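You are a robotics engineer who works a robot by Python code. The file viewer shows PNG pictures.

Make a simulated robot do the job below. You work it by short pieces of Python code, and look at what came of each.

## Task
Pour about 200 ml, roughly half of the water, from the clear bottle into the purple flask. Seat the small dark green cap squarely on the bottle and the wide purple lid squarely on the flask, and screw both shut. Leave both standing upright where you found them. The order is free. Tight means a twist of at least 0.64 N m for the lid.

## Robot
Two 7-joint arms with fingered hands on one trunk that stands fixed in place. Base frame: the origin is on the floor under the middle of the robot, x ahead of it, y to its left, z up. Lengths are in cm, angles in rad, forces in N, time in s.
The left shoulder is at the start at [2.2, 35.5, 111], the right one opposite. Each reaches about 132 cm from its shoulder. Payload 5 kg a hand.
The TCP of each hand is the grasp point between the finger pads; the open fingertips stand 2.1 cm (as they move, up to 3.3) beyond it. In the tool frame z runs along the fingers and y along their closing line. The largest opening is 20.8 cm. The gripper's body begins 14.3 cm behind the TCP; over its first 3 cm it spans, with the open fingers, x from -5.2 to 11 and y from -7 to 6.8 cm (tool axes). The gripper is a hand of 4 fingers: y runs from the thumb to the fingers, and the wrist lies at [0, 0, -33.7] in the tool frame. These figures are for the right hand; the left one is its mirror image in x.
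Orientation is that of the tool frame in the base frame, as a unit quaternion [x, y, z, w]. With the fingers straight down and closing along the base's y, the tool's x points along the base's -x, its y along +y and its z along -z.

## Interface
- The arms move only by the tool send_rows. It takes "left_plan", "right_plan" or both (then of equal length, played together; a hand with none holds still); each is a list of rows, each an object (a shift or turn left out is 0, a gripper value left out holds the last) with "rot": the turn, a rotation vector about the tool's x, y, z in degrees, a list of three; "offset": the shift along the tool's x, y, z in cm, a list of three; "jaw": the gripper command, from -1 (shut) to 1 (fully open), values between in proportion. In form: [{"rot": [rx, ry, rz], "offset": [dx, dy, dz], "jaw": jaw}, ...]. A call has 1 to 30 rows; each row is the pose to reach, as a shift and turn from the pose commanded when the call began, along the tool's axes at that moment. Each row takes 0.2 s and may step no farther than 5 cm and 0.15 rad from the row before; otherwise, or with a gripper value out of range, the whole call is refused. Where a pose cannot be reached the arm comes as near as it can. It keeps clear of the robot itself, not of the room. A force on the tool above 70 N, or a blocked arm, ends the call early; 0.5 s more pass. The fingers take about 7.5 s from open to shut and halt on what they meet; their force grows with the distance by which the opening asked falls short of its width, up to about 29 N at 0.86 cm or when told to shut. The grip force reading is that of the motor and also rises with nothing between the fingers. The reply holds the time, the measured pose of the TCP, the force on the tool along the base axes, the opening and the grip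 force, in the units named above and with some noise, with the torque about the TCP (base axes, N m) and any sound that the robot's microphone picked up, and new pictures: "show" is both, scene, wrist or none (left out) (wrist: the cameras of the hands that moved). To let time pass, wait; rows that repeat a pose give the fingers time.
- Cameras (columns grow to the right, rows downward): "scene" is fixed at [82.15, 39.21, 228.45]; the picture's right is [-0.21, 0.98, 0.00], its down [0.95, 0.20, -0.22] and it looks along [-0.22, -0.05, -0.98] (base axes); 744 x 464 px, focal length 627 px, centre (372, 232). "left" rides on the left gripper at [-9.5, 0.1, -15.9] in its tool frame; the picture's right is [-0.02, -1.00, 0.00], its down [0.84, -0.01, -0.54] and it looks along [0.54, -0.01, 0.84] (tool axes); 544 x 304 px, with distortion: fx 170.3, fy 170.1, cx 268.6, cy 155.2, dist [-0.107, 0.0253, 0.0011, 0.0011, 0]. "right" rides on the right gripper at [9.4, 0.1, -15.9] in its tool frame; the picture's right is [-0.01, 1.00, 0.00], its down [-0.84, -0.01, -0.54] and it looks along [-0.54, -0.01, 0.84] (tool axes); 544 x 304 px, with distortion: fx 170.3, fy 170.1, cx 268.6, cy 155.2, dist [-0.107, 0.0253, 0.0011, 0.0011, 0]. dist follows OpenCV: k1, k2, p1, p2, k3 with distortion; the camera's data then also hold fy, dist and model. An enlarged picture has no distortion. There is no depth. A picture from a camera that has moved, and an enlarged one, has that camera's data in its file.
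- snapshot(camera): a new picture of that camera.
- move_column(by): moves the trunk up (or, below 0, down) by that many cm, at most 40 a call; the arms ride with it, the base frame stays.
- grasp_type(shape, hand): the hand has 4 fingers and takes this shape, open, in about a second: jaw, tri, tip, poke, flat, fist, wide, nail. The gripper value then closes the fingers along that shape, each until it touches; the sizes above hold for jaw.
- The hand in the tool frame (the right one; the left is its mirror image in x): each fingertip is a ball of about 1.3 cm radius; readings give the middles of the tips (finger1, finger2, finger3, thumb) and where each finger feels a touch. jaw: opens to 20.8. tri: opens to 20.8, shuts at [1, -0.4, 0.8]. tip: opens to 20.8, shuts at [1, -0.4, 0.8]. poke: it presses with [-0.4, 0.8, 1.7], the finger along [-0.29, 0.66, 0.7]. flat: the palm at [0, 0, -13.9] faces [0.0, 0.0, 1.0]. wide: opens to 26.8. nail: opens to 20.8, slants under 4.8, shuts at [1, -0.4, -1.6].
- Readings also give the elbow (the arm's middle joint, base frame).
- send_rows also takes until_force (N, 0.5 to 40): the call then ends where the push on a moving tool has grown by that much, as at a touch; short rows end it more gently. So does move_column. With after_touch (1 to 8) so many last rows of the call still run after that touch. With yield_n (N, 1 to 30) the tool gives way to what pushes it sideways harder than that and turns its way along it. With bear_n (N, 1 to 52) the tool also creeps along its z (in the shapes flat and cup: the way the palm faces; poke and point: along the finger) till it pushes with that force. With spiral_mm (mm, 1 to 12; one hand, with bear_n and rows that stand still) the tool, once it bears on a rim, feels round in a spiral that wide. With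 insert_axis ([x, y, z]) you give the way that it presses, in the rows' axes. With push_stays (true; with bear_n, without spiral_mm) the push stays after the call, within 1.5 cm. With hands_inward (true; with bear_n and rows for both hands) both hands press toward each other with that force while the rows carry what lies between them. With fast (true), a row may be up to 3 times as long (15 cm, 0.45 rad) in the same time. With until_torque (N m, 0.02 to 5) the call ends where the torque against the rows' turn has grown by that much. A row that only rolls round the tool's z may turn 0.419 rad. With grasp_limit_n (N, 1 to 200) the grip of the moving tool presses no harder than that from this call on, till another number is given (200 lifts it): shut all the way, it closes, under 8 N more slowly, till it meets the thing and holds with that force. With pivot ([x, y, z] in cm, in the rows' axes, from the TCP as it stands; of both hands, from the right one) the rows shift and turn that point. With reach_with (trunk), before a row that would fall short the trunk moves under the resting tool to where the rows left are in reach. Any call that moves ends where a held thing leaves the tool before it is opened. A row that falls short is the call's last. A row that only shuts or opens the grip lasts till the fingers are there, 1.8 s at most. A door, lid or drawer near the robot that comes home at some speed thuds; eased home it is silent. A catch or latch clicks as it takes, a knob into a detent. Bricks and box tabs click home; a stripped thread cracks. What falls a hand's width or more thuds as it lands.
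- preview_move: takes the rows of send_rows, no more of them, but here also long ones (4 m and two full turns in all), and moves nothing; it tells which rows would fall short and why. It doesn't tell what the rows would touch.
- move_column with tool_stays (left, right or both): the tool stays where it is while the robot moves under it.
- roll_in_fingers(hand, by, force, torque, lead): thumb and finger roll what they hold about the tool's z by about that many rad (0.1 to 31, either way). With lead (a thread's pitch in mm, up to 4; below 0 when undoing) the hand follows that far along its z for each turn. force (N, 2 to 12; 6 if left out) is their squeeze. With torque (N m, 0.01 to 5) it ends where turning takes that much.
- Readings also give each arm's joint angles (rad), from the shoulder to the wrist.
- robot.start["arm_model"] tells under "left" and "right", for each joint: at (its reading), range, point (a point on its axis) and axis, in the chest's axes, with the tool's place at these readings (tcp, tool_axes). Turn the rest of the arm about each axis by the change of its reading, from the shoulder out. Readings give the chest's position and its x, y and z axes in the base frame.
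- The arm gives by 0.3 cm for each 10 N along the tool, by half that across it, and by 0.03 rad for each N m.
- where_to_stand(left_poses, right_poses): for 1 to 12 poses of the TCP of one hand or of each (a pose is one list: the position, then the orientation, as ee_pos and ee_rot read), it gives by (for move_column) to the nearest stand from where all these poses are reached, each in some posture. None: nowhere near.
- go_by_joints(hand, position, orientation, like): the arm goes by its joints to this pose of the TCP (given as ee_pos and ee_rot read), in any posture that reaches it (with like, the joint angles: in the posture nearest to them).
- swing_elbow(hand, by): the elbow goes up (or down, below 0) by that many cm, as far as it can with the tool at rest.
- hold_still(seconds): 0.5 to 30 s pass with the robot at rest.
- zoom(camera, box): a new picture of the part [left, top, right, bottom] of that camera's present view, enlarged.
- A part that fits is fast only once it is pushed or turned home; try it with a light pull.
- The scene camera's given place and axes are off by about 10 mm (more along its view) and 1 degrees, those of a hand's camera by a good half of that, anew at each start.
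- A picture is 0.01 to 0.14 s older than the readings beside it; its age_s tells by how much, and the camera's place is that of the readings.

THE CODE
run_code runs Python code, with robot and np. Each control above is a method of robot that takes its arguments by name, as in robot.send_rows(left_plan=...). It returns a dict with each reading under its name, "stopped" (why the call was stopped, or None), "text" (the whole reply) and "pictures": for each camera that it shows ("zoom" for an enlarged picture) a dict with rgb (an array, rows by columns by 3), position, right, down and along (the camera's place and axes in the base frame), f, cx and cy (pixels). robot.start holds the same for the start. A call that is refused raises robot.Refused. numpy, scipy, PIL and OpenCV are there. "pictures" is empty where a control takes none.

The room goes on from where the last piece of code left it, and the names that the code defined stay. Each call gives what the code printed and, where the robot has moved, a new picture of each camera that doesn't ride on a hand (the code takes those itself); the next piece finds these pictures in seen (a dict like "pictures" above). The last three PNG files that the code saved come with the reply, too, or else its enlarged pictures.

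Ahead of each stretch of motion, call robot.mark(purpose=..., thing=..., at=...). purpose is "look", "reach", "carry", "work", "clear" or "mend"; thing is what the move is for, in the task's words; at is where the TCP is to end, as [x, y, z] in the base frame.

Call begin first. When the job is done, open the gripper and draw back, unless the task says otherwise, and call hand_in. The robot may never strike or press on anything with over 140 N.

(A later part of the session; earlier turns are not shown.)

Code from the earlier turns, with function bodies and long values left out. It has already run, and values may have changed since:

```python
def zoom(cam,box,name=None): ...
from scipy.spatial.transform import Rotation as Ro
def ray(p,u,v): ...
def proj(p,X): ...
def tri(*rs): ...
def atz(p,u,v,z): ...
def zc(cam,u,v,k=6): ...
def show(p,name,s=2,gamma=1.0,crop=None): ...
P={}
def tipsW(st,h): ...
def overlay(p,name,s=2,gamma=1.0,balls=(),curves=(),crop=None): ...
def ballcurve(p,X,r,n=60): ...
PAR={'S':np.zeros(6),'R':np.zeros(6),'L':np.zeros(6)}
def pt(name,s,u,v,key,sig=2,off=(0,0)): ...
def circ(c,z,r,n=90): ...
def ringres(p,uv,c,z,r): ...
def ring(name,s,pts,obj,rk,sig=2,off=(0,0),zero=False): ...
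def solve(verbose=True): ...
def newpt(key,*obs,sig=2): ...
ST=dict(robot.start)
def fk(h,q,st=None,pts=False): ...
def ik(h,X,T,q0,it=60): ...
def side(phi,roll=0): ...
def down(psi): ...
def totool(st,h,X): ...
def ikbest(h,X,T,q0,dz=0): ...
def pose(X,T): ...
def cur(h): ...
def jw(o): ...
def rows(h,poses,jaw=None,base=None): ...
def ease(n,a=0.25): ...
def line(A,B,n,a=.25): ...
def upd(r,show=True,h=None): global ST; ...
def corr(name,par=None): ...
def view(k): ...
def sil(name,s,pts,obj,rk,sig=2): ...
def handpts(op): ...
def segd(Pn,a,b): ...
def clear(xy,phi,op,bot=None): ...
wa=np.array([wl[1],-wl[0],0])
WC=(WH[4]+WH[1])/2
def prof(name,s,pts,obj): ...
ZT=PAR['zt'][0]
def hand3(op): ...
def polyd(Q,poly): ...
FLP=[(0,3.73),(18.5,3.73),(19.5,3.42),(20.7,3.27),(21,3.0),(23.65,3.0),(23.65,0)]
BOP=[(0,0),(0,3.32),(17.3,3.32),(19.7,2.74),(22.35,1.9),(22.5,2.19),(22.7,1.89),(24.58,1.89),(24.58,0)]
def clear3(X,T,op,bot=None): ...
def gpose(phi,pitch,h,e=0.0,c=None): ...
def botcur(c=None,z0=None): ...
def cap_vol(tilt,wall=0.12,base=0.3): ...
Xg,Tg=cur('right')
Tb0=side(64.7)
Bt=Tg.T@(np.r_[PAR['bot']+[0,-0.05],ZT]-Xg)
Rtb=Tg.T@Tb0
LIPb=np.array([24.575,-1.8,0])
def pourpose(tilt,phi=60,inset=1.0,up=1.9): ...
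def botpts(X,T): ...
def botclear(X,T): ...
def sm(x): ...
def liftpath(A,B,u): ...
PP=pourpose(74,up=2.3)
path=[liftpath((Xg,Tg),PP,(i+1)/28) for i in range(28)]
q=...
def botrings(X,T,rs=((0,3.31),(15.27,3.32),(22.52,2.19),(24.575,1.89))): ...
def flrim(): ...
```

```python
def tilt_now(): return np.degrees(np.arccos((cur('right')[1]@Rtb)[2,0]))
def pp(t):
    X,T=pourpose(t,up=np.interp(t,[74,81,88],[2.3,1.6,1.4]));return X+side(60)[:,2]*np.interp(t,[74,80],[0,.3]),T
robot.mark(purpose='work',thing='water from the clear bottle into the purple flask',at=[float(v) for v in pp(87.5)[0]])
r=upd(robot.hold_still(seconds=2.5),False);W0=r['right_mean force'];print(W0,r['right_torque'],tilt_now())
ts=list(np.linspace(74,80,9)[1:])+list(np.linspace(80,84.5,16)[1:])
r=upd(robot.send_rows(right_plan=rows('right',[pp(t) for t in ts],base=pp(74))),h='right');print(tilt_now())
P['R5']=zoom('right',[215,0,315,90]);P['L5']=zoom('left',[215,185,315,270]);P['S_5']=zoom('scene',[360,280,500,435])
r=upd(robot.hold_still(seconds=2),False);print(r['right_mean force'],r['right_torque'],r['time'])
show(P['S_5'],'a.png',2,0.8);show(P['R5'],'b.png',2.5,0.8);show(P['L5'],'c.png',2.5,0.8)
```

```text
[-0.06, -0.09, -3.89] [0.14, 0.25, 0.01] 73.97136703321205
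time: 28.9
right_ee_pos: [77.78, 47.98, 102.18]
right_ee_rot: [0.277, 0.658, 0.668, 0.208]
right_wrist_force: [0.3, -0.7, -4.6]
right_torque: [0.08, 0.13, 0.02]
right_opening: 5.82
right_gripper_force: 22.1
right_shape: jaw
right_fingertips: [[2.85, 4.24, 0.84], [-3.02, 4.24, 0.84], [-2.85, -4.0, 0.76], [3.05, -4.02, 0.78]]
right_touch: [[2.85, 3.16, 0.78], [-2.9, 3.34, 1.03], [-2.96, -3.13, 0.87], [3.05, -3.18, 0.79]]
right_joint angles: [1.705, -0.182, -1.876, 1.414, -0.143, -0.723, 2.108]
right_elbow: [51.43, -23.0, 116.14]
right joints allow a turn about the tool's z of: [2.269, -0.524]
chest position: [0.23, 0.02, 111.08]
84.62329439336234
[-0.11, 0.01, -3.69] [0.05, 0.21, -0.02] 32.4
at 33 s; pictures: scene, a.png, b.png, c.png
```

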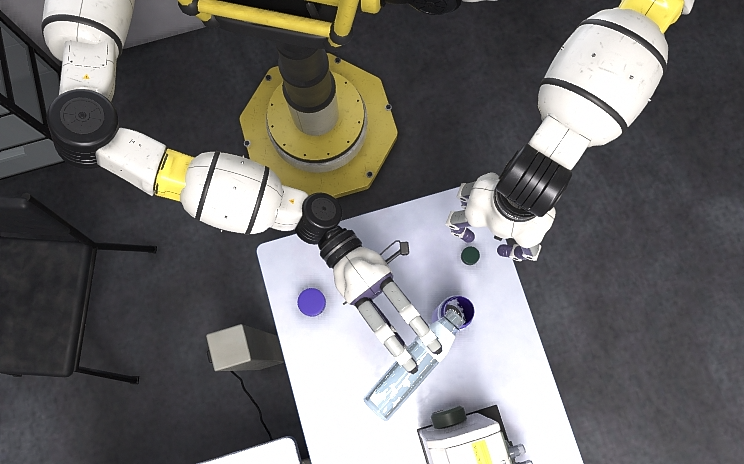

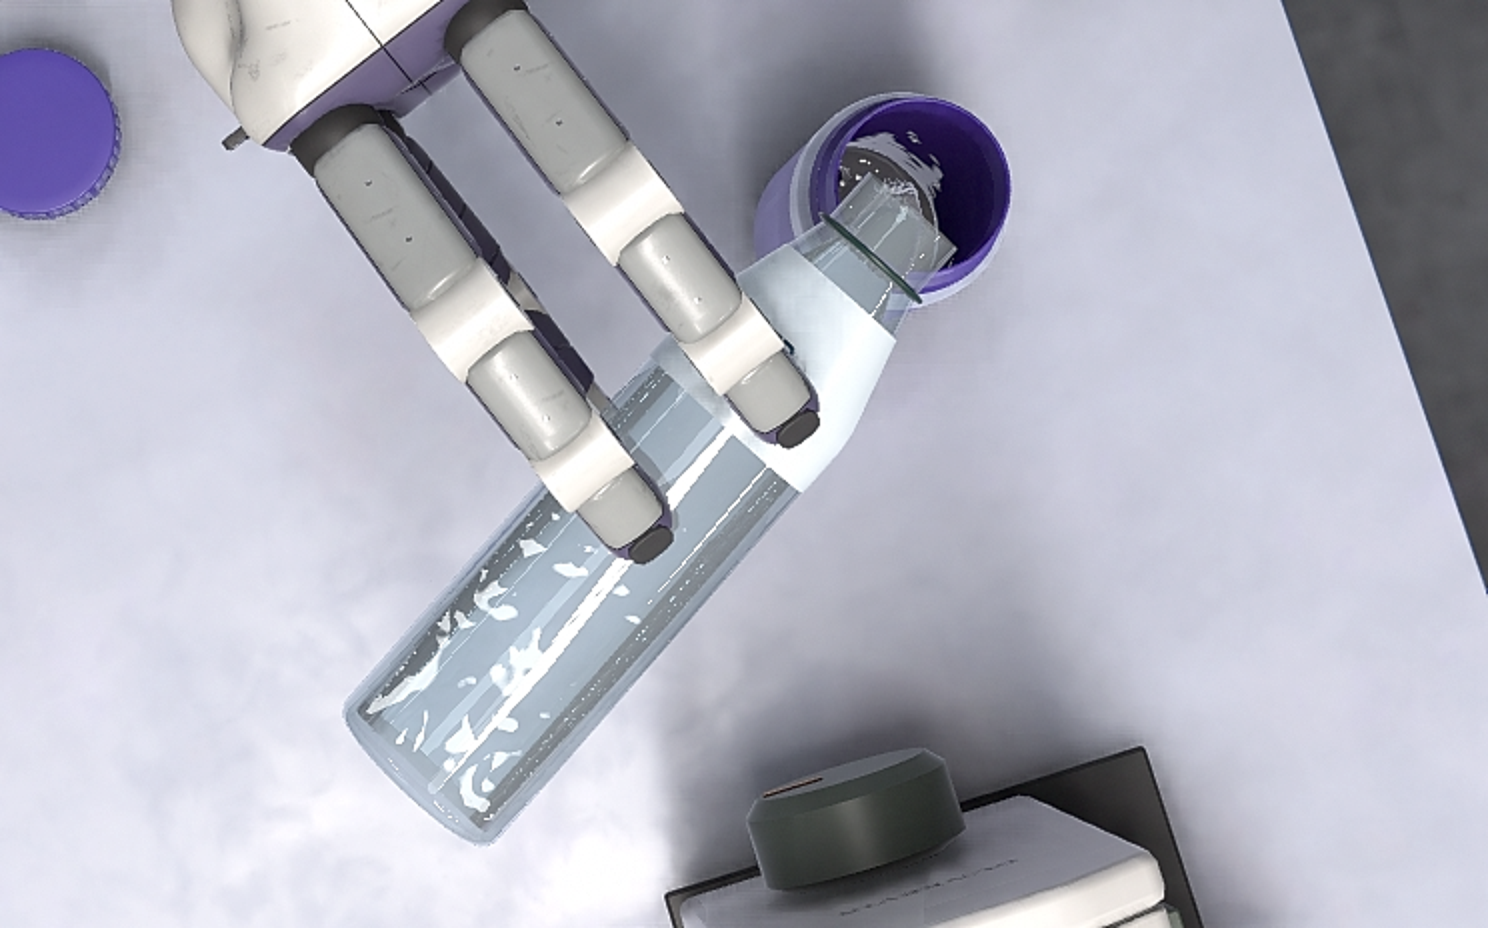

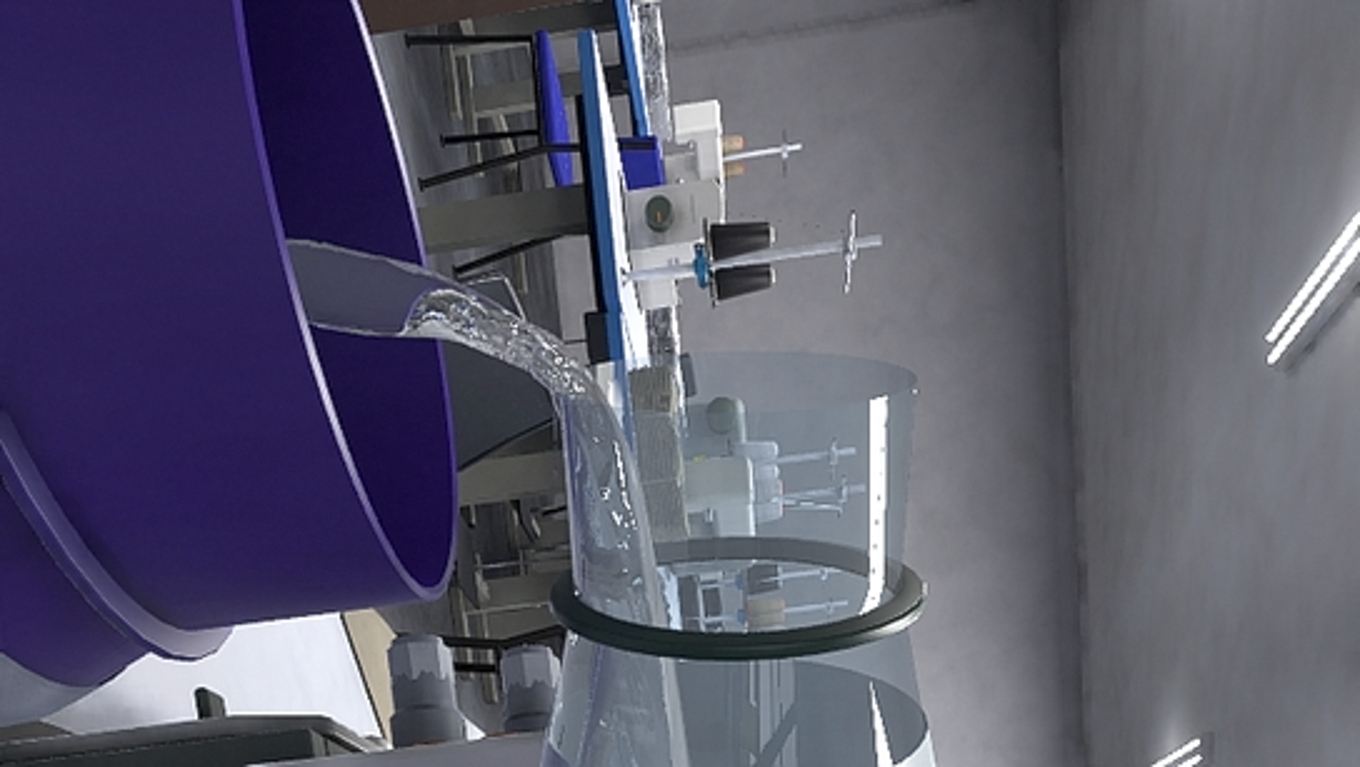

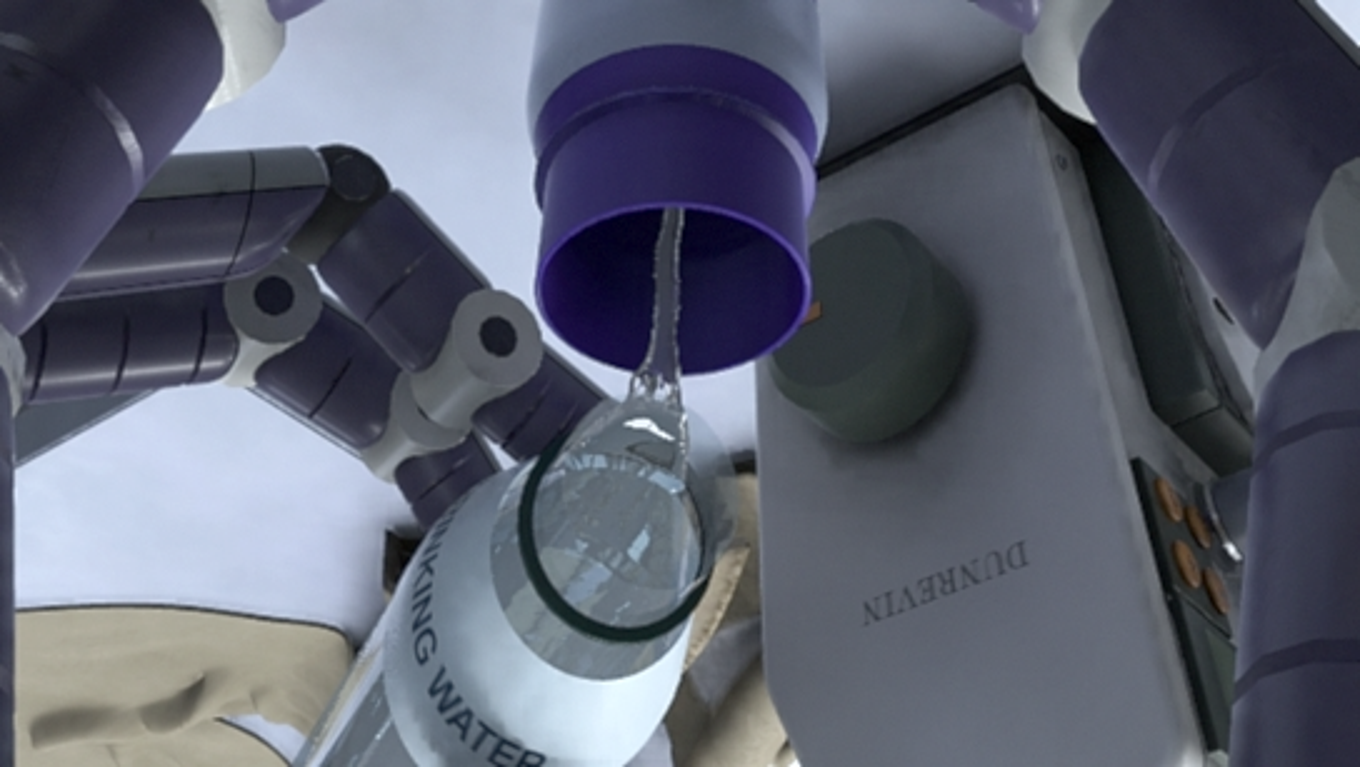

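```python
r=upd(robot.hold_still(seconds=2),False);print(r['right_mean force'],r['right_torque'],r['time'])
P['R6']=zoom('right',[215,0,315,90]);P['R6b']=zoom('right',[232,135,310,220]);P['S_6']=zc('scene',455,314)
show(P['S_6'],'a.png',2,0.6);show(P['R6'],'b.png',3,0.8);show(P['R6b'],'c.png',3,0.8)
```

```text
[-0.11, 0.01, -3.52] [0.1, 0.16, -0.01] 37.2
at 39 s; pictures: scene, a.png, b.png, c.png
```

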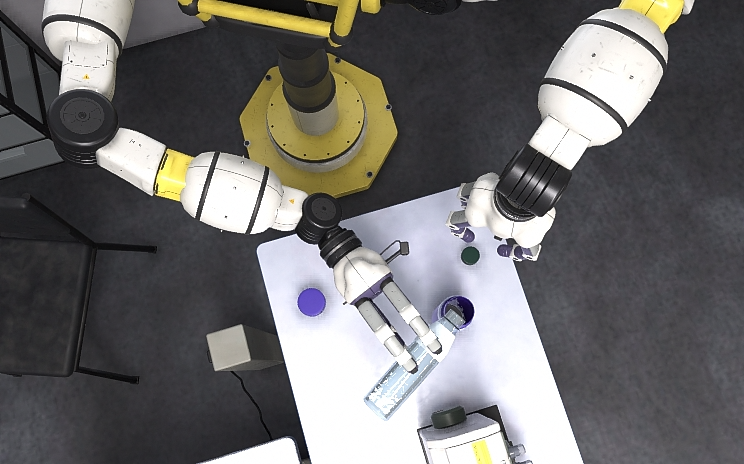

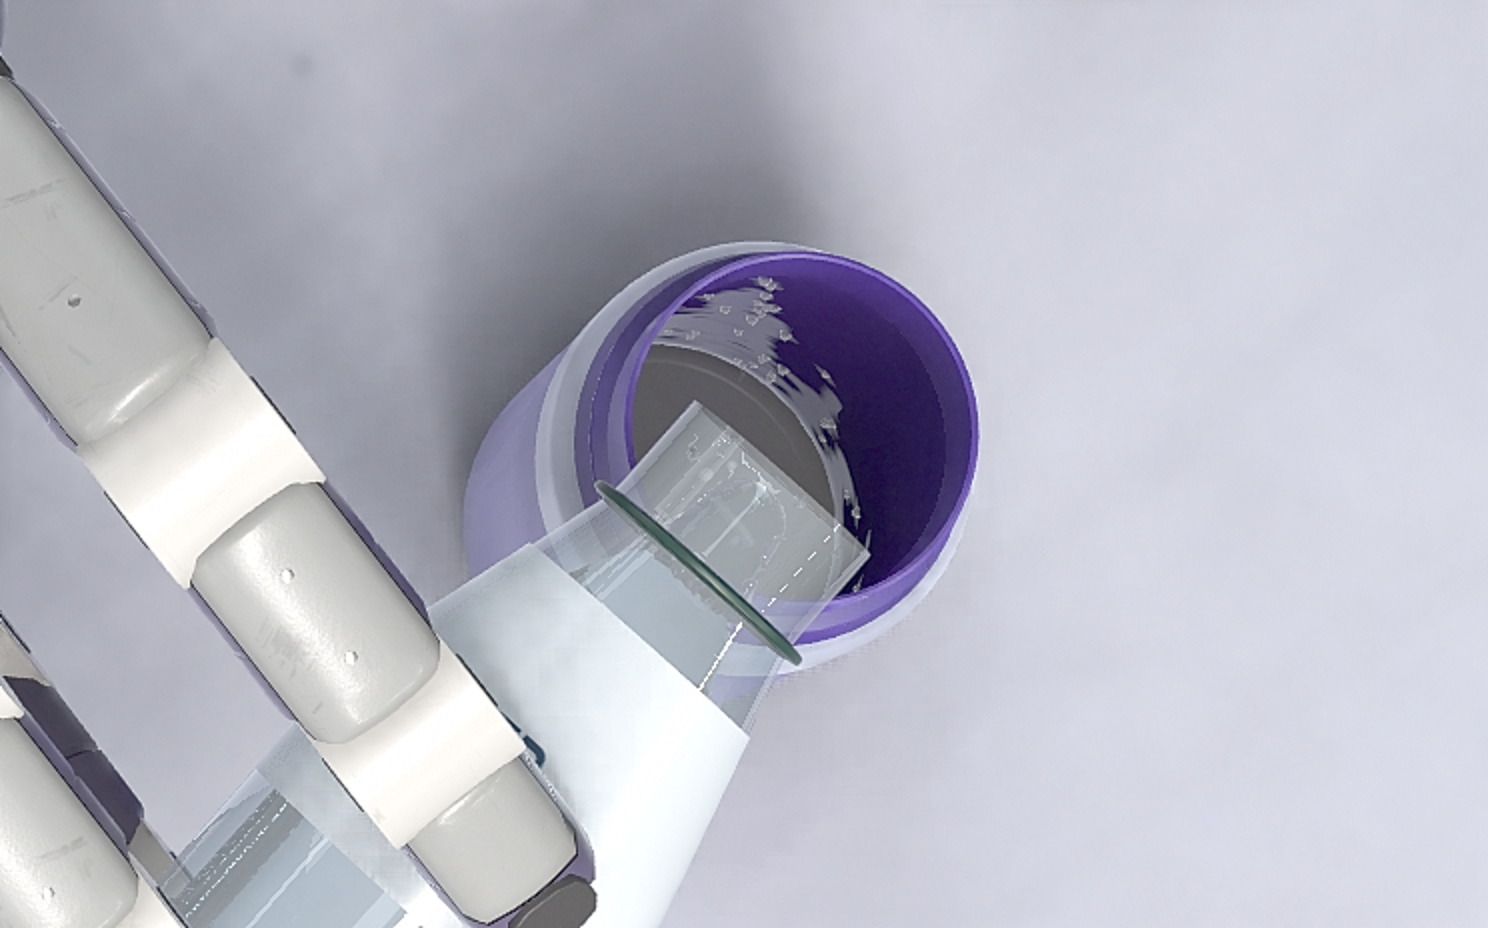

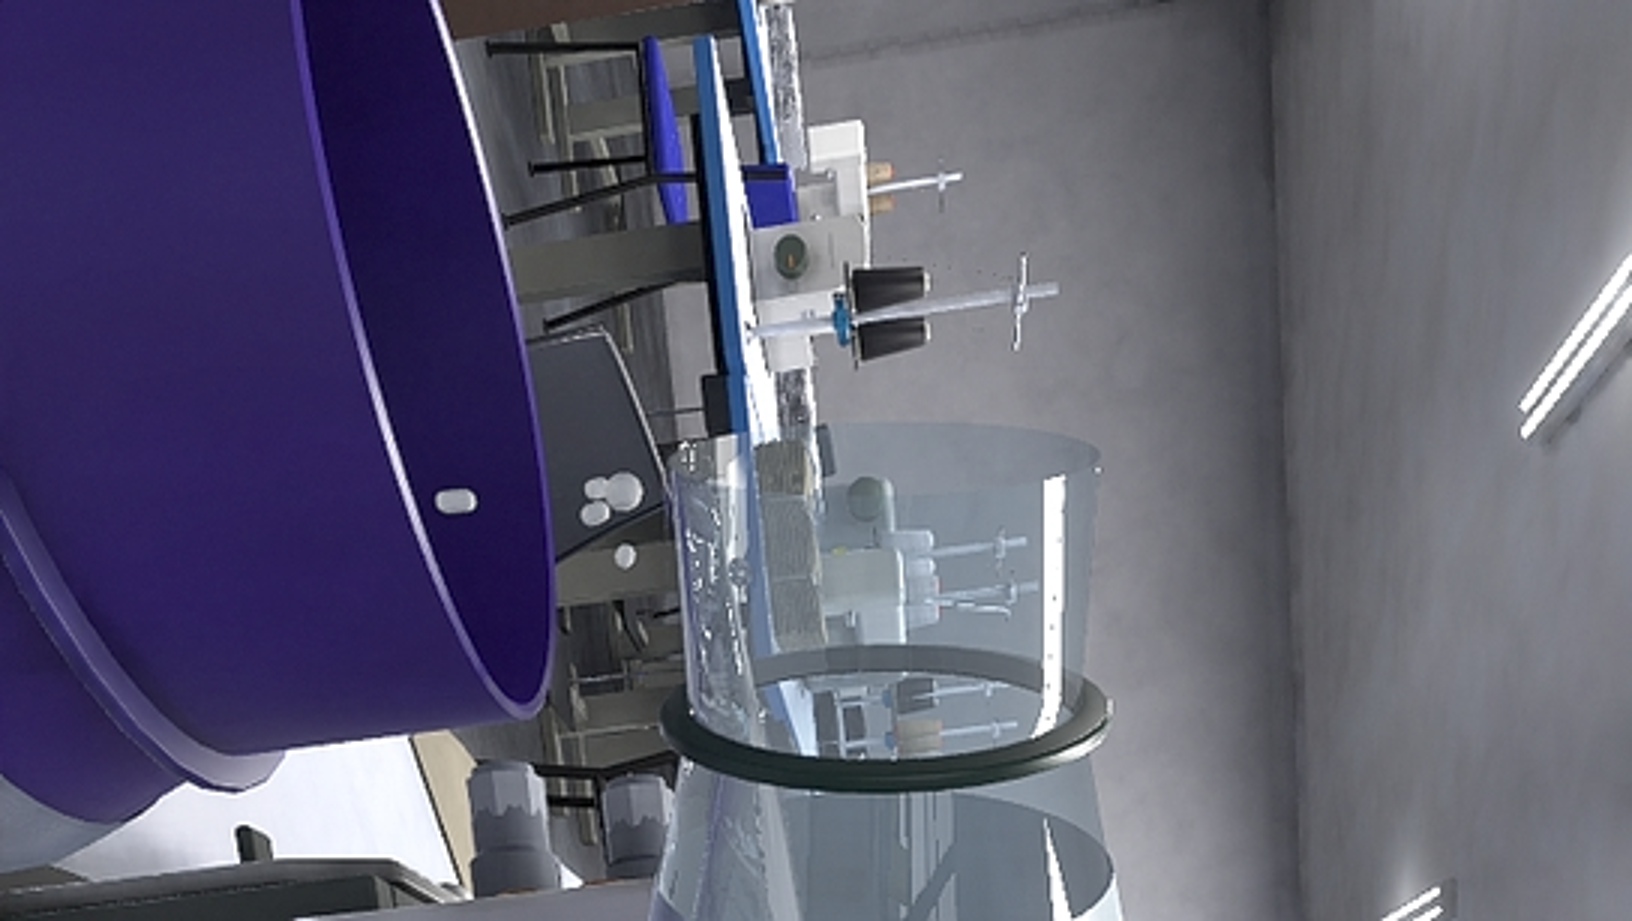

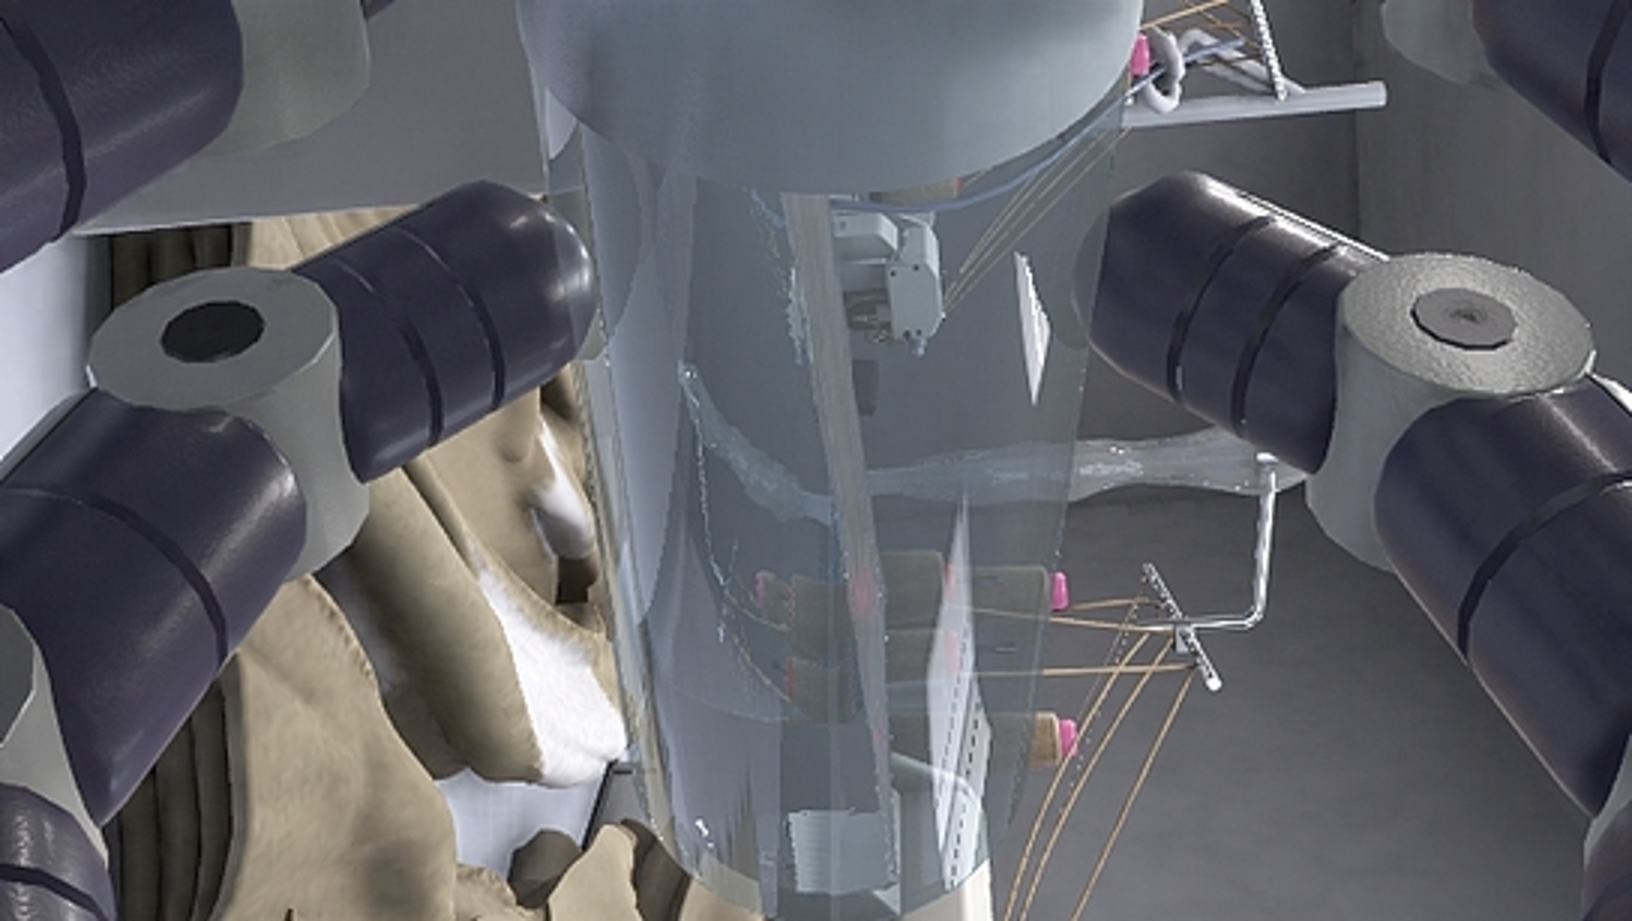

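```python
def vol_level(zl,B,A,wall=0.1,base=0.3):
    hs=np.linspace(base,24.575,1500);r=np.interp(hs,[0,17,17.55,18.45,19.73,21,22.35,24.6],[3.32,3.32,3.26,3.07,2.71,2.33,1.9,1.89])-wall
    u=np.clip((zl-B[2]-hs*A[2])/max(1e-3,np.hypot(A[0],A[1]))/r,-1,1)
    return (r*r*(np.arccos(-u)+u*np.sqrt(1-u*u))).sum()*(hs[1]-hs[0])
def cylhit(p,u,v,B,A,r=3.22):
    o,d=ray(p,u,v);w=o-B;w=w-A*(w@A);e=d-A*(d@A)
    ts=np.sort(np.roots([e@e,2*w@e,w@w-r*r]).real);return o+ts[0]*d,o+ts[1]*d
X,T=cur('right');A=(T@Rtb)[:,0];B=X+T@Bt
for uv,k in [((784,197),0),((830,490),0),((877,745),0),((828,197),1),((866,480),1),((888,700),1)]:
    H=cylhit(corr('R6b'),uv[0]/3,uv[1]/3,B,A)[k];print(H,(H-B)@A,vol_level(H[2],B,A))
print('lip',B+T@Rtb@LIPb)
def fl_level(name,pts,r=3.55): return [round(cylhit(corr(name),u/2,v/2,np.r_[PAR['fl'],ZT],np.array([0,0,1.]),r)[1][2]-ZT,2) for u,v in pts]
print(fl_level('S_fl',[(660,353),(770,402),(828,520)]),fl_level('S_6',[(665,343),(790,402),(843,515)]))
overlay(corr('R6b'),'a.png',3,0.8,curves=botrings(X,T));overlay(corr('R6'),'b.png',3,0.8,curves=botrings(X,T))
show(np.hstack([P['S_fl']['rgb'][120:310,305:495],P['S_6']['rgb'][120:310,305:495]]),'c.png',4,0.6)
```

```text
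[ 75.955  46.374 101.889] 14.7816805022899 319.6432134706999
[ 79.8    44.102 101.9  ] 10.336175500719868 321.1828702784852
[ 84.585  41.38  101.997] 4.864195427942128 334.5783710810462
[ 84.221  48.981 101.841] 8.964493486042457 313.03987715940207
[ 89.713  45.718 101.855] 2.6059227183883293 314.8683666834965
[ 95.256  42.343 101.73 ] -3.866671768783201 297.71700757461934
lip [ 69.018  54.09  101.46 ]
[np.float64(-0.23), np.float64(0.23), np.float64(0.67)] [np.float64(1.73), np.float64(2.09), np.float64(2.83)]
at 39 s; pictures: a.png, b.png, c.png
```

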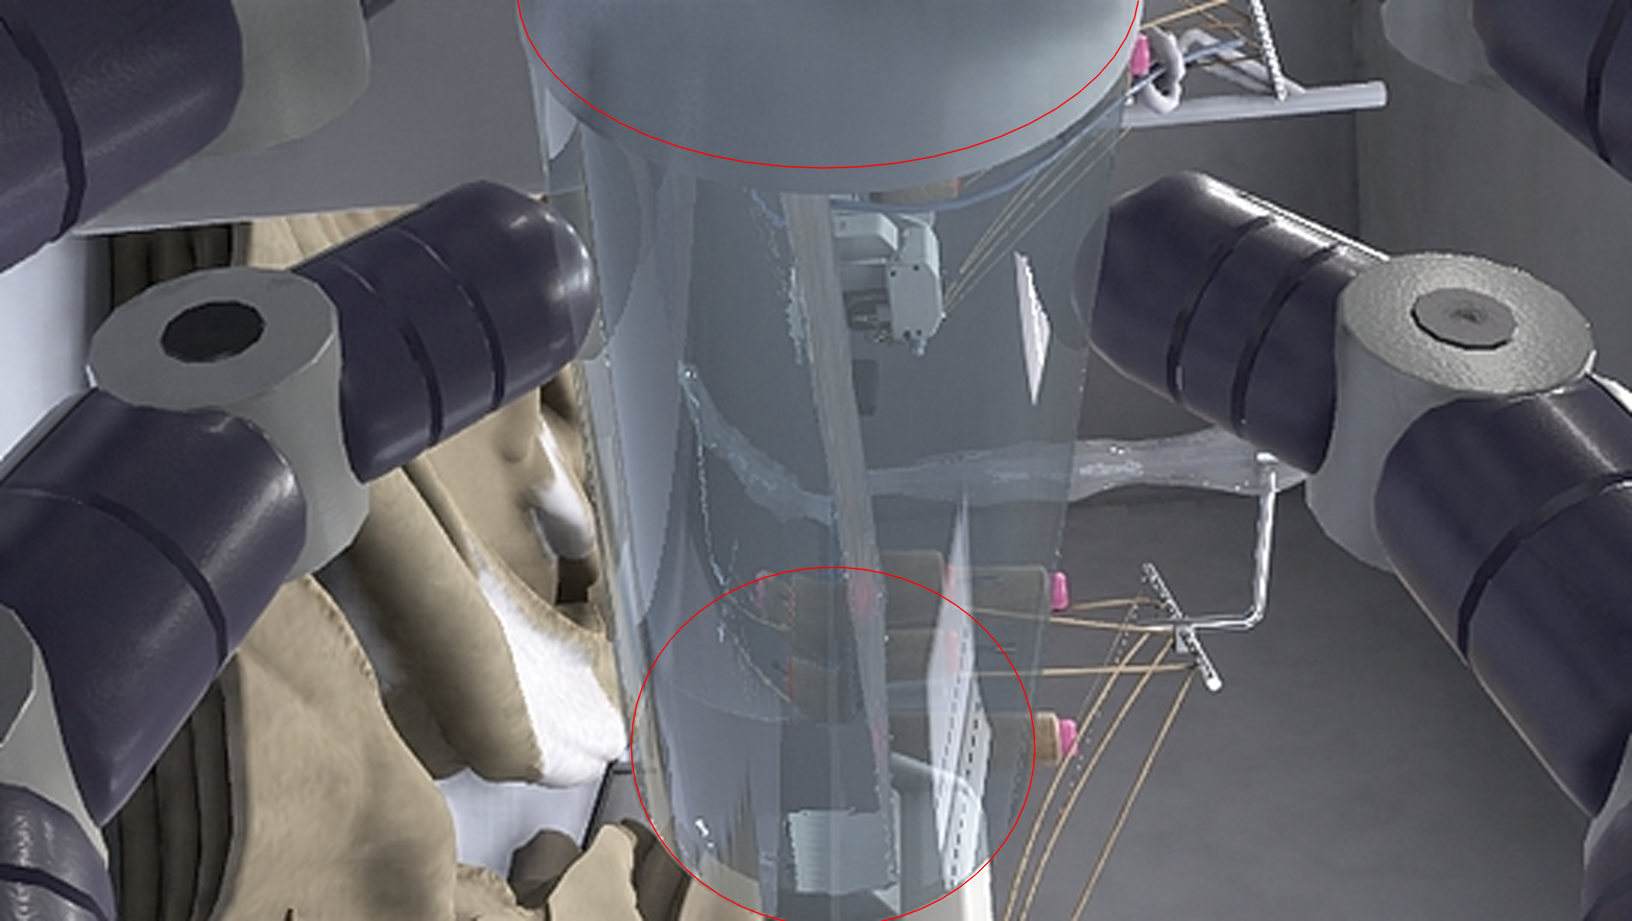

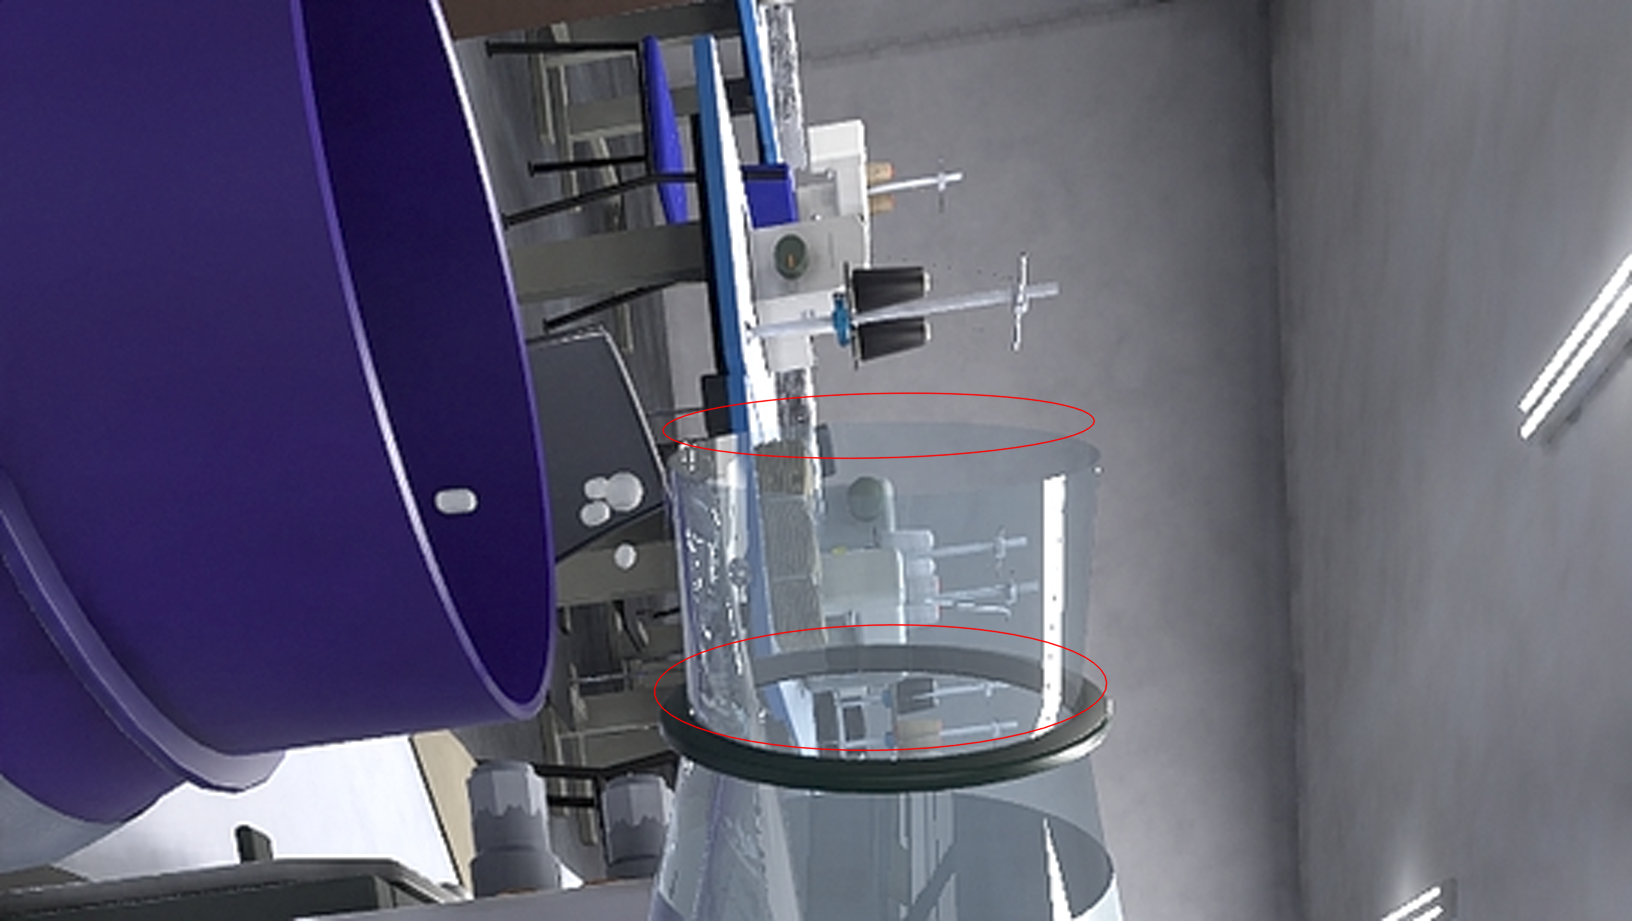

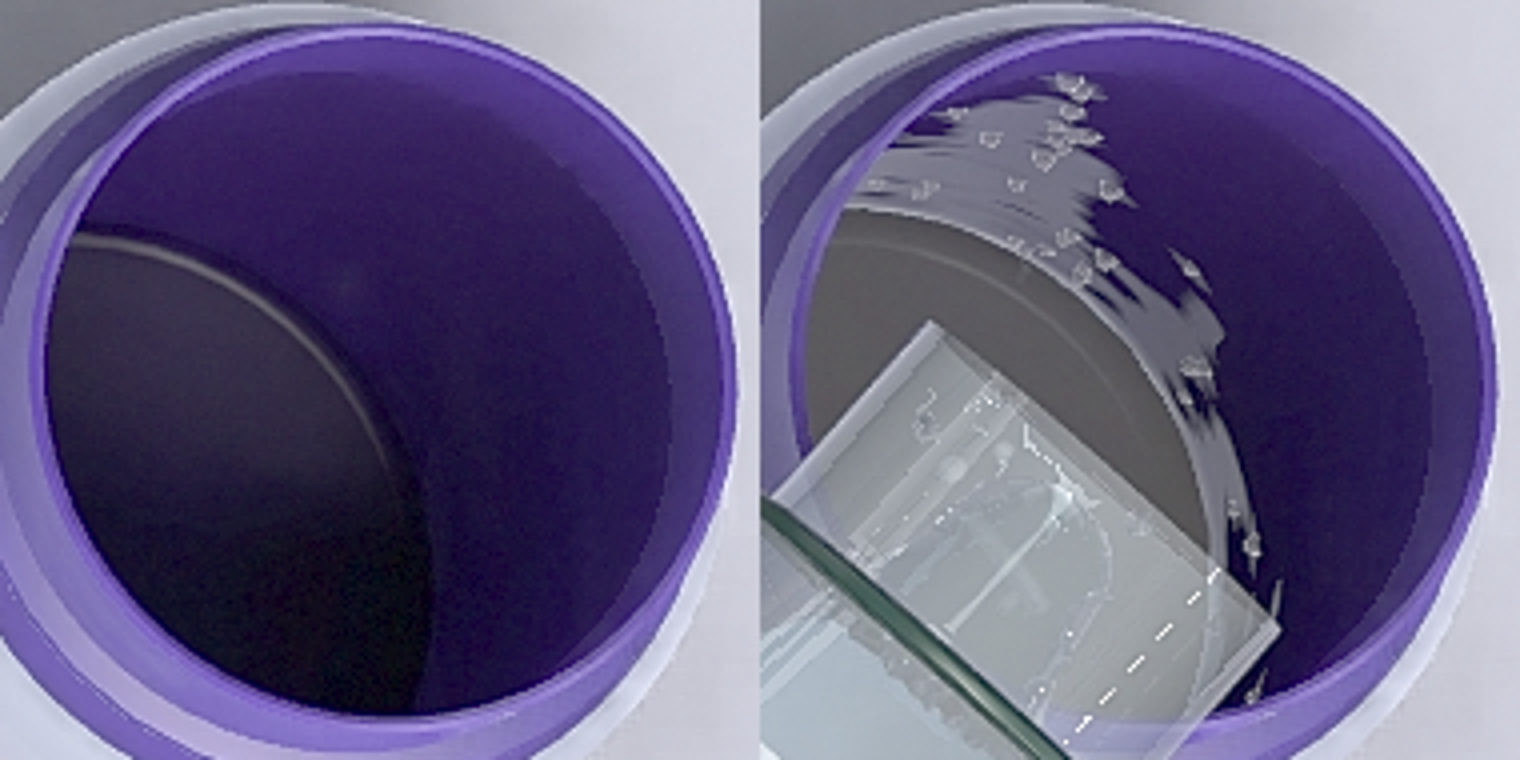

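```python
def pp2(t):
    X,T=pp(t);return X-side(60)[:,1]*np.interp(t,[84.5,86],[0,.6]),T
ts=np.linspace(84.5,88.9,16)[1:]
r=upd(robot.send_rows(right_plan=rows('right',[pp2(t) for t in ts],base=pp(84.5))),False);print(tilt_now(),r['time'],r['stopped'])
P['R7']=zoom('right',[215,0,315,90])
r=upd(robot.hold_still(seconds=3),False);print(r['right_mean force'],r['right_torque'],r['time'])
r=upd(robot.hold_still(seconds=3),False);print(r['right_mean force'],r['right_torque'],r['time'],tilt_now())
P['R7b']=zoom('right',[232,135,310,220]);P['S_7']=zc('scene',455,314)
show(P['S_7'],'a.png',2,0.6);show(P['R7'],'b.png',2,0.8);show(P['R7b'],'c.png',3,0.8)
```

```text
89.077234973649 44.1 None
[-0.08, -0.05, -2.48] [0.04, 0.12, 0.03] 47.7
[0.02, 0.1, -2.2] [0.02, 0.07, 0.0] 51.0 89.077234973649
at 52 s; pictures: scene, a.png, b.png, c.png
```

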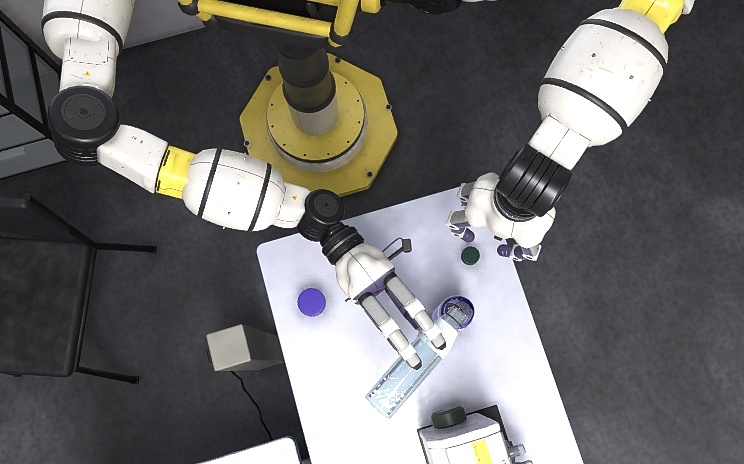

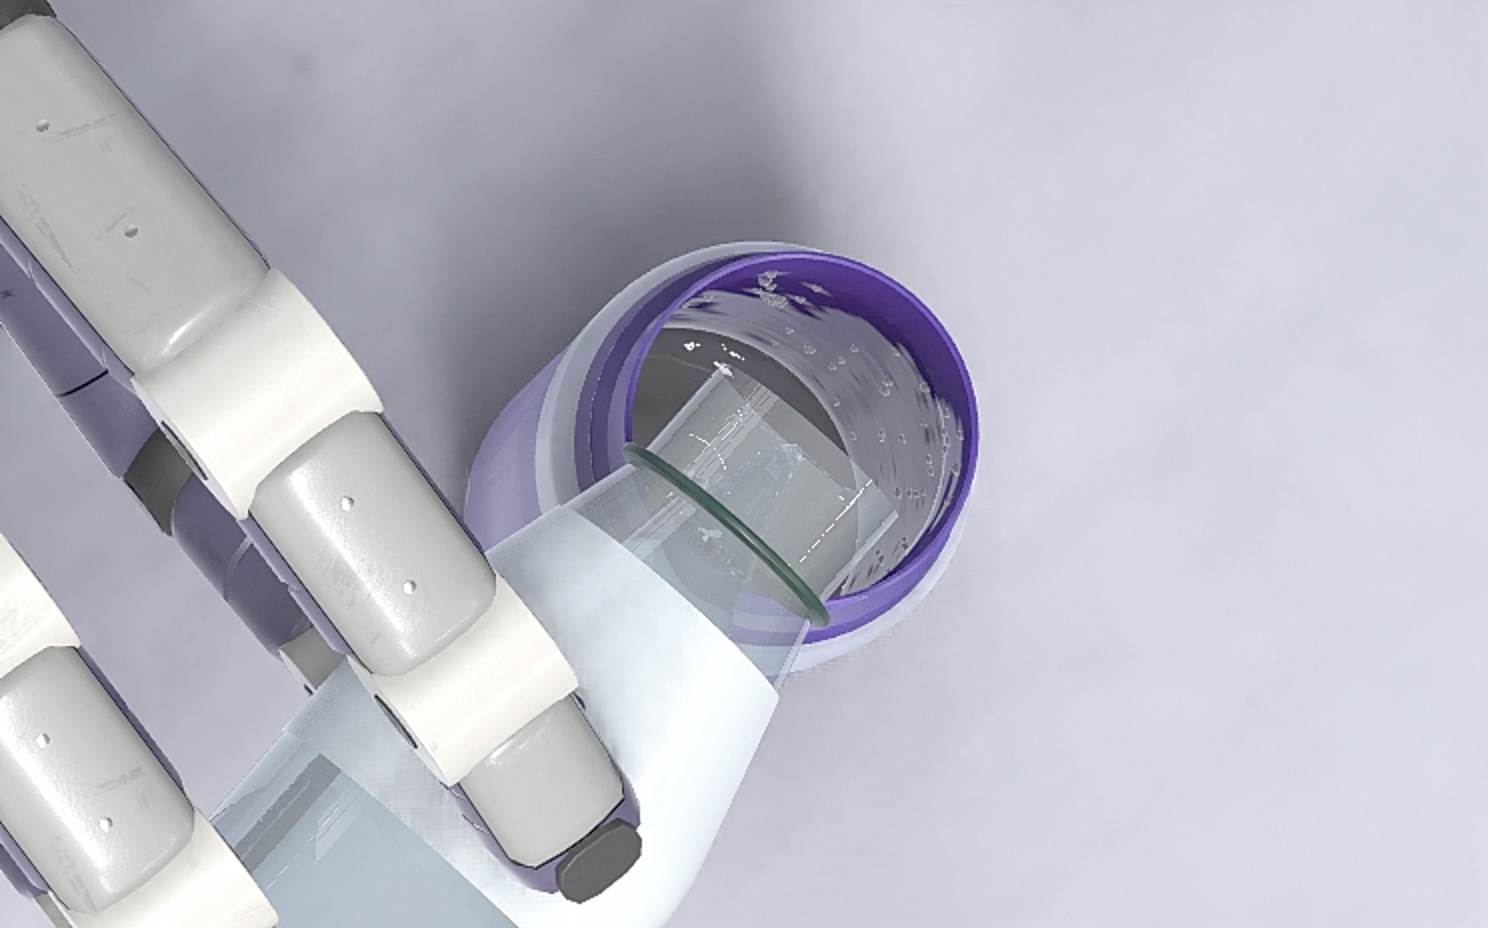

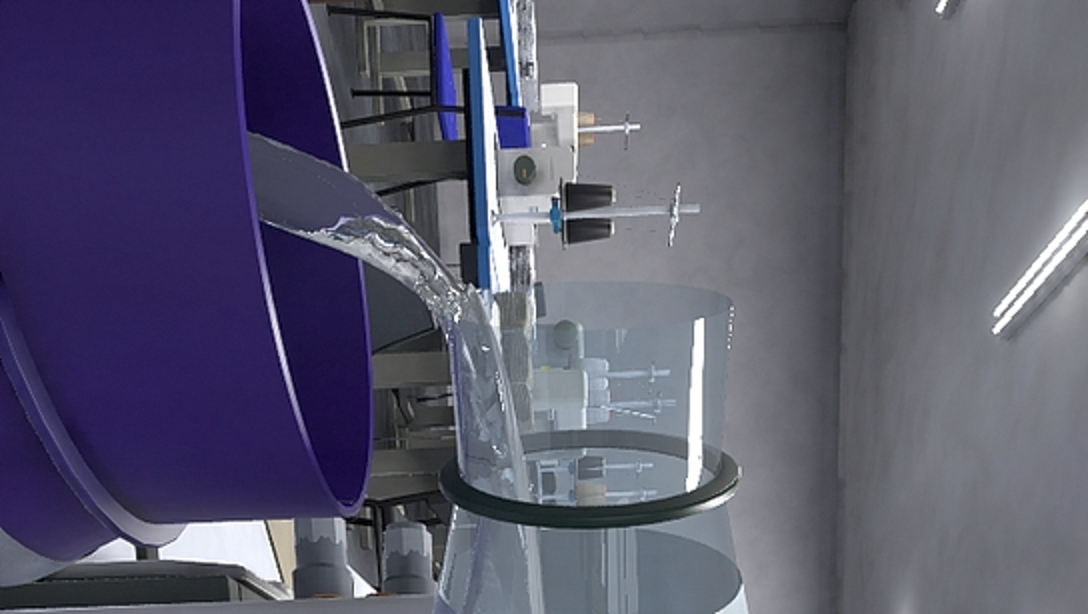

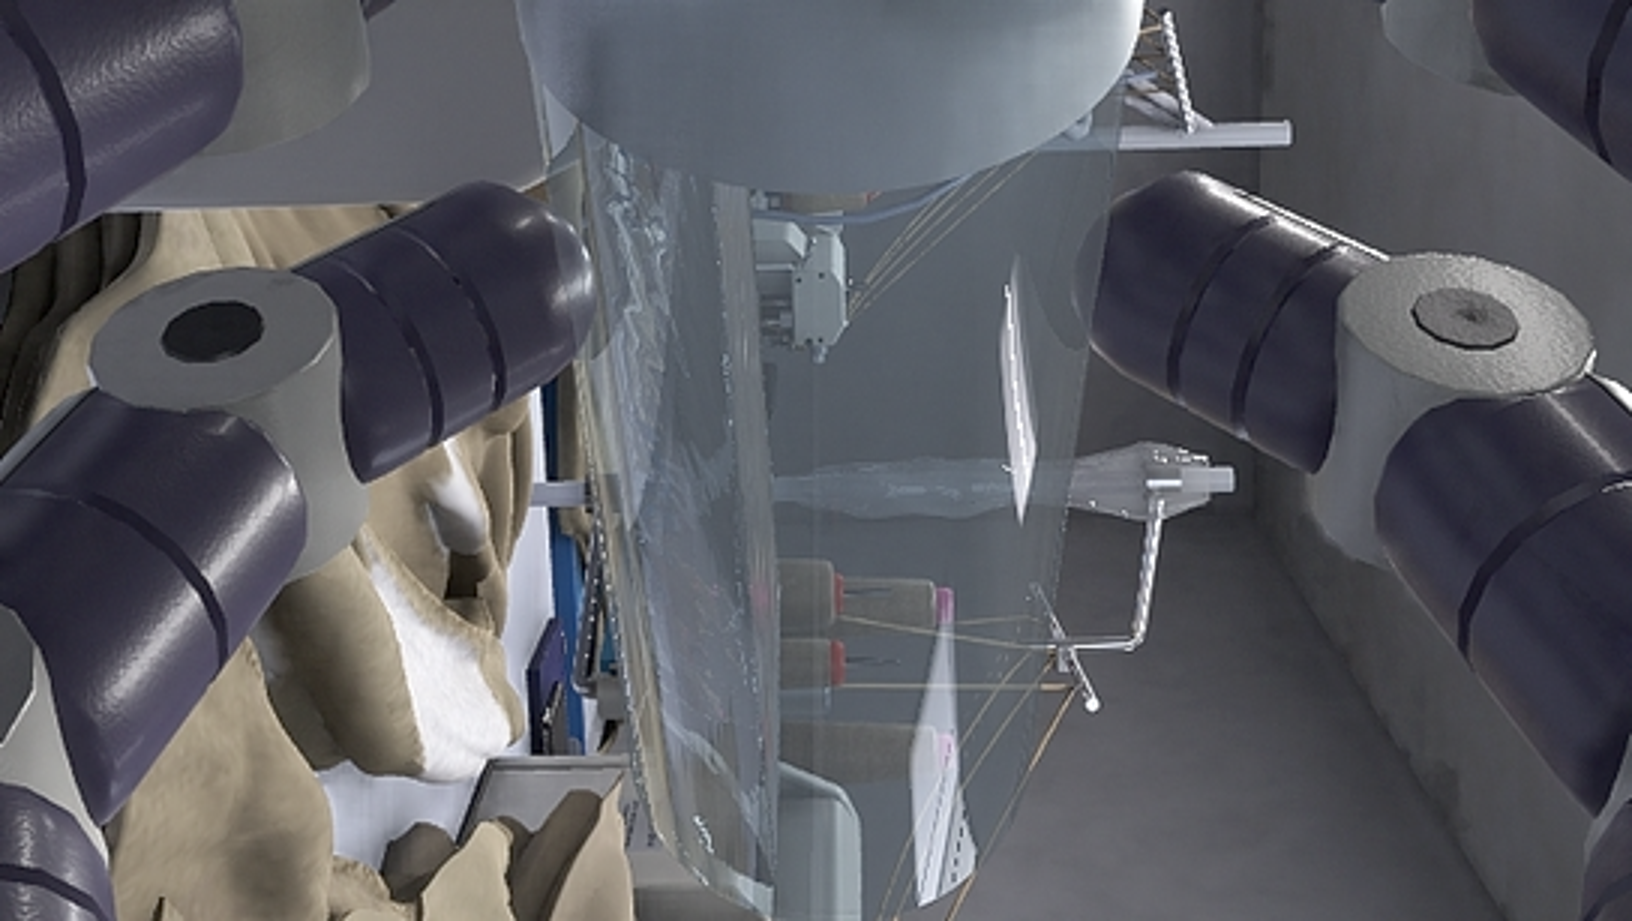

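```python
X,T=cur('right');A=(T@Rtb)[:,0];B=X+T@Bt
for uv,k in [((715,185),0),((737,470),0),((765,765),0),((751,190),1),((772,480),1)]:
    H=cylhit(corr('R7b'),uv[0]/3,uv[1]/3,B,A)[k];print(H,(H-B)@A,vol_level(H[2],B,A))
print('lip',B+T@Rtb@LIPb, 'V0',np.pi*3.22**2*(11.76-.3))
print(fl_level('S_7',[(680,328),(790,372),(850,458)]),fl_level('S_6',[(665,345),(790,404),(832,510)]))
# initial level, from the sharp picture
for uv,k in [((640,543),0),((640,362),1)]: print(cylhit(corr('R1_w'),uv[0]/3,uv[1]/3,np.r_[PAR['bot'],ZT],np.array([0,0,1.]))[k][2]-ZT)
print(prof('R1_w',3,[(362,465),(922,435)],'bot'))
```

```text
[ 75.156  46.904 101.932] 15.180342174251118 187.22944021295265
[ 78.874  44.742 101.895] 10.879100316552602 182.39935823914047
[ 84.255  41.584 101.915] 4.641422364468851 184.95050714951313
[ 82.926  49.362 101.877] 9.681999168239756 180.01198493706744
[ 88.596  46.132 101.881] 3.157935464077789 180.50958656612124
lip [ 68.515  54.206 101.45 ] V0 373.2898950282455
[np.float64(4.72), np.float64(4.8), np.float64(5.05)] [np.float64(1.36), np.float64(1.92), np.float64(1.35)]
11.854807919107273
11.830389335903291
[[11.867  3.207]
 [11.911  3.162]]
at 52 s; pictures: none, as the robot has not moved
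```

```python
ts=[89.15,89.4,89.6]
r=upd(robot.send_rows(right_plan=rows('right',[pp2(t) for t in ts],base=pp2(88.9))),False);print(tilt_now(),r['time'],r['stopped'])
r=upd(robot.hold_still(seconds=3),False);print(r['right_mean force'],r['right_torque'],r['time'],tilt_now())
P['R8b']=zoom('right',[232,135,310,220]);P['R8']=zoom('right',[215,0,315,90]);P['S_8']=zc('scene',455,314)
show(P['S_8'],'a.png',2,0.6);show(P['R8'],'b.png',2,0.8);show(P['R8b'],'c.png',3,0.8)
```

```text
89.57062214720078 55.6 None
[-0.2, -0.07, -1.99] [-0.01, 0.04, -0.01] 58.9 89.58421292067847
at 60 s; pictures: scene, a.png, b.png, c.png
```

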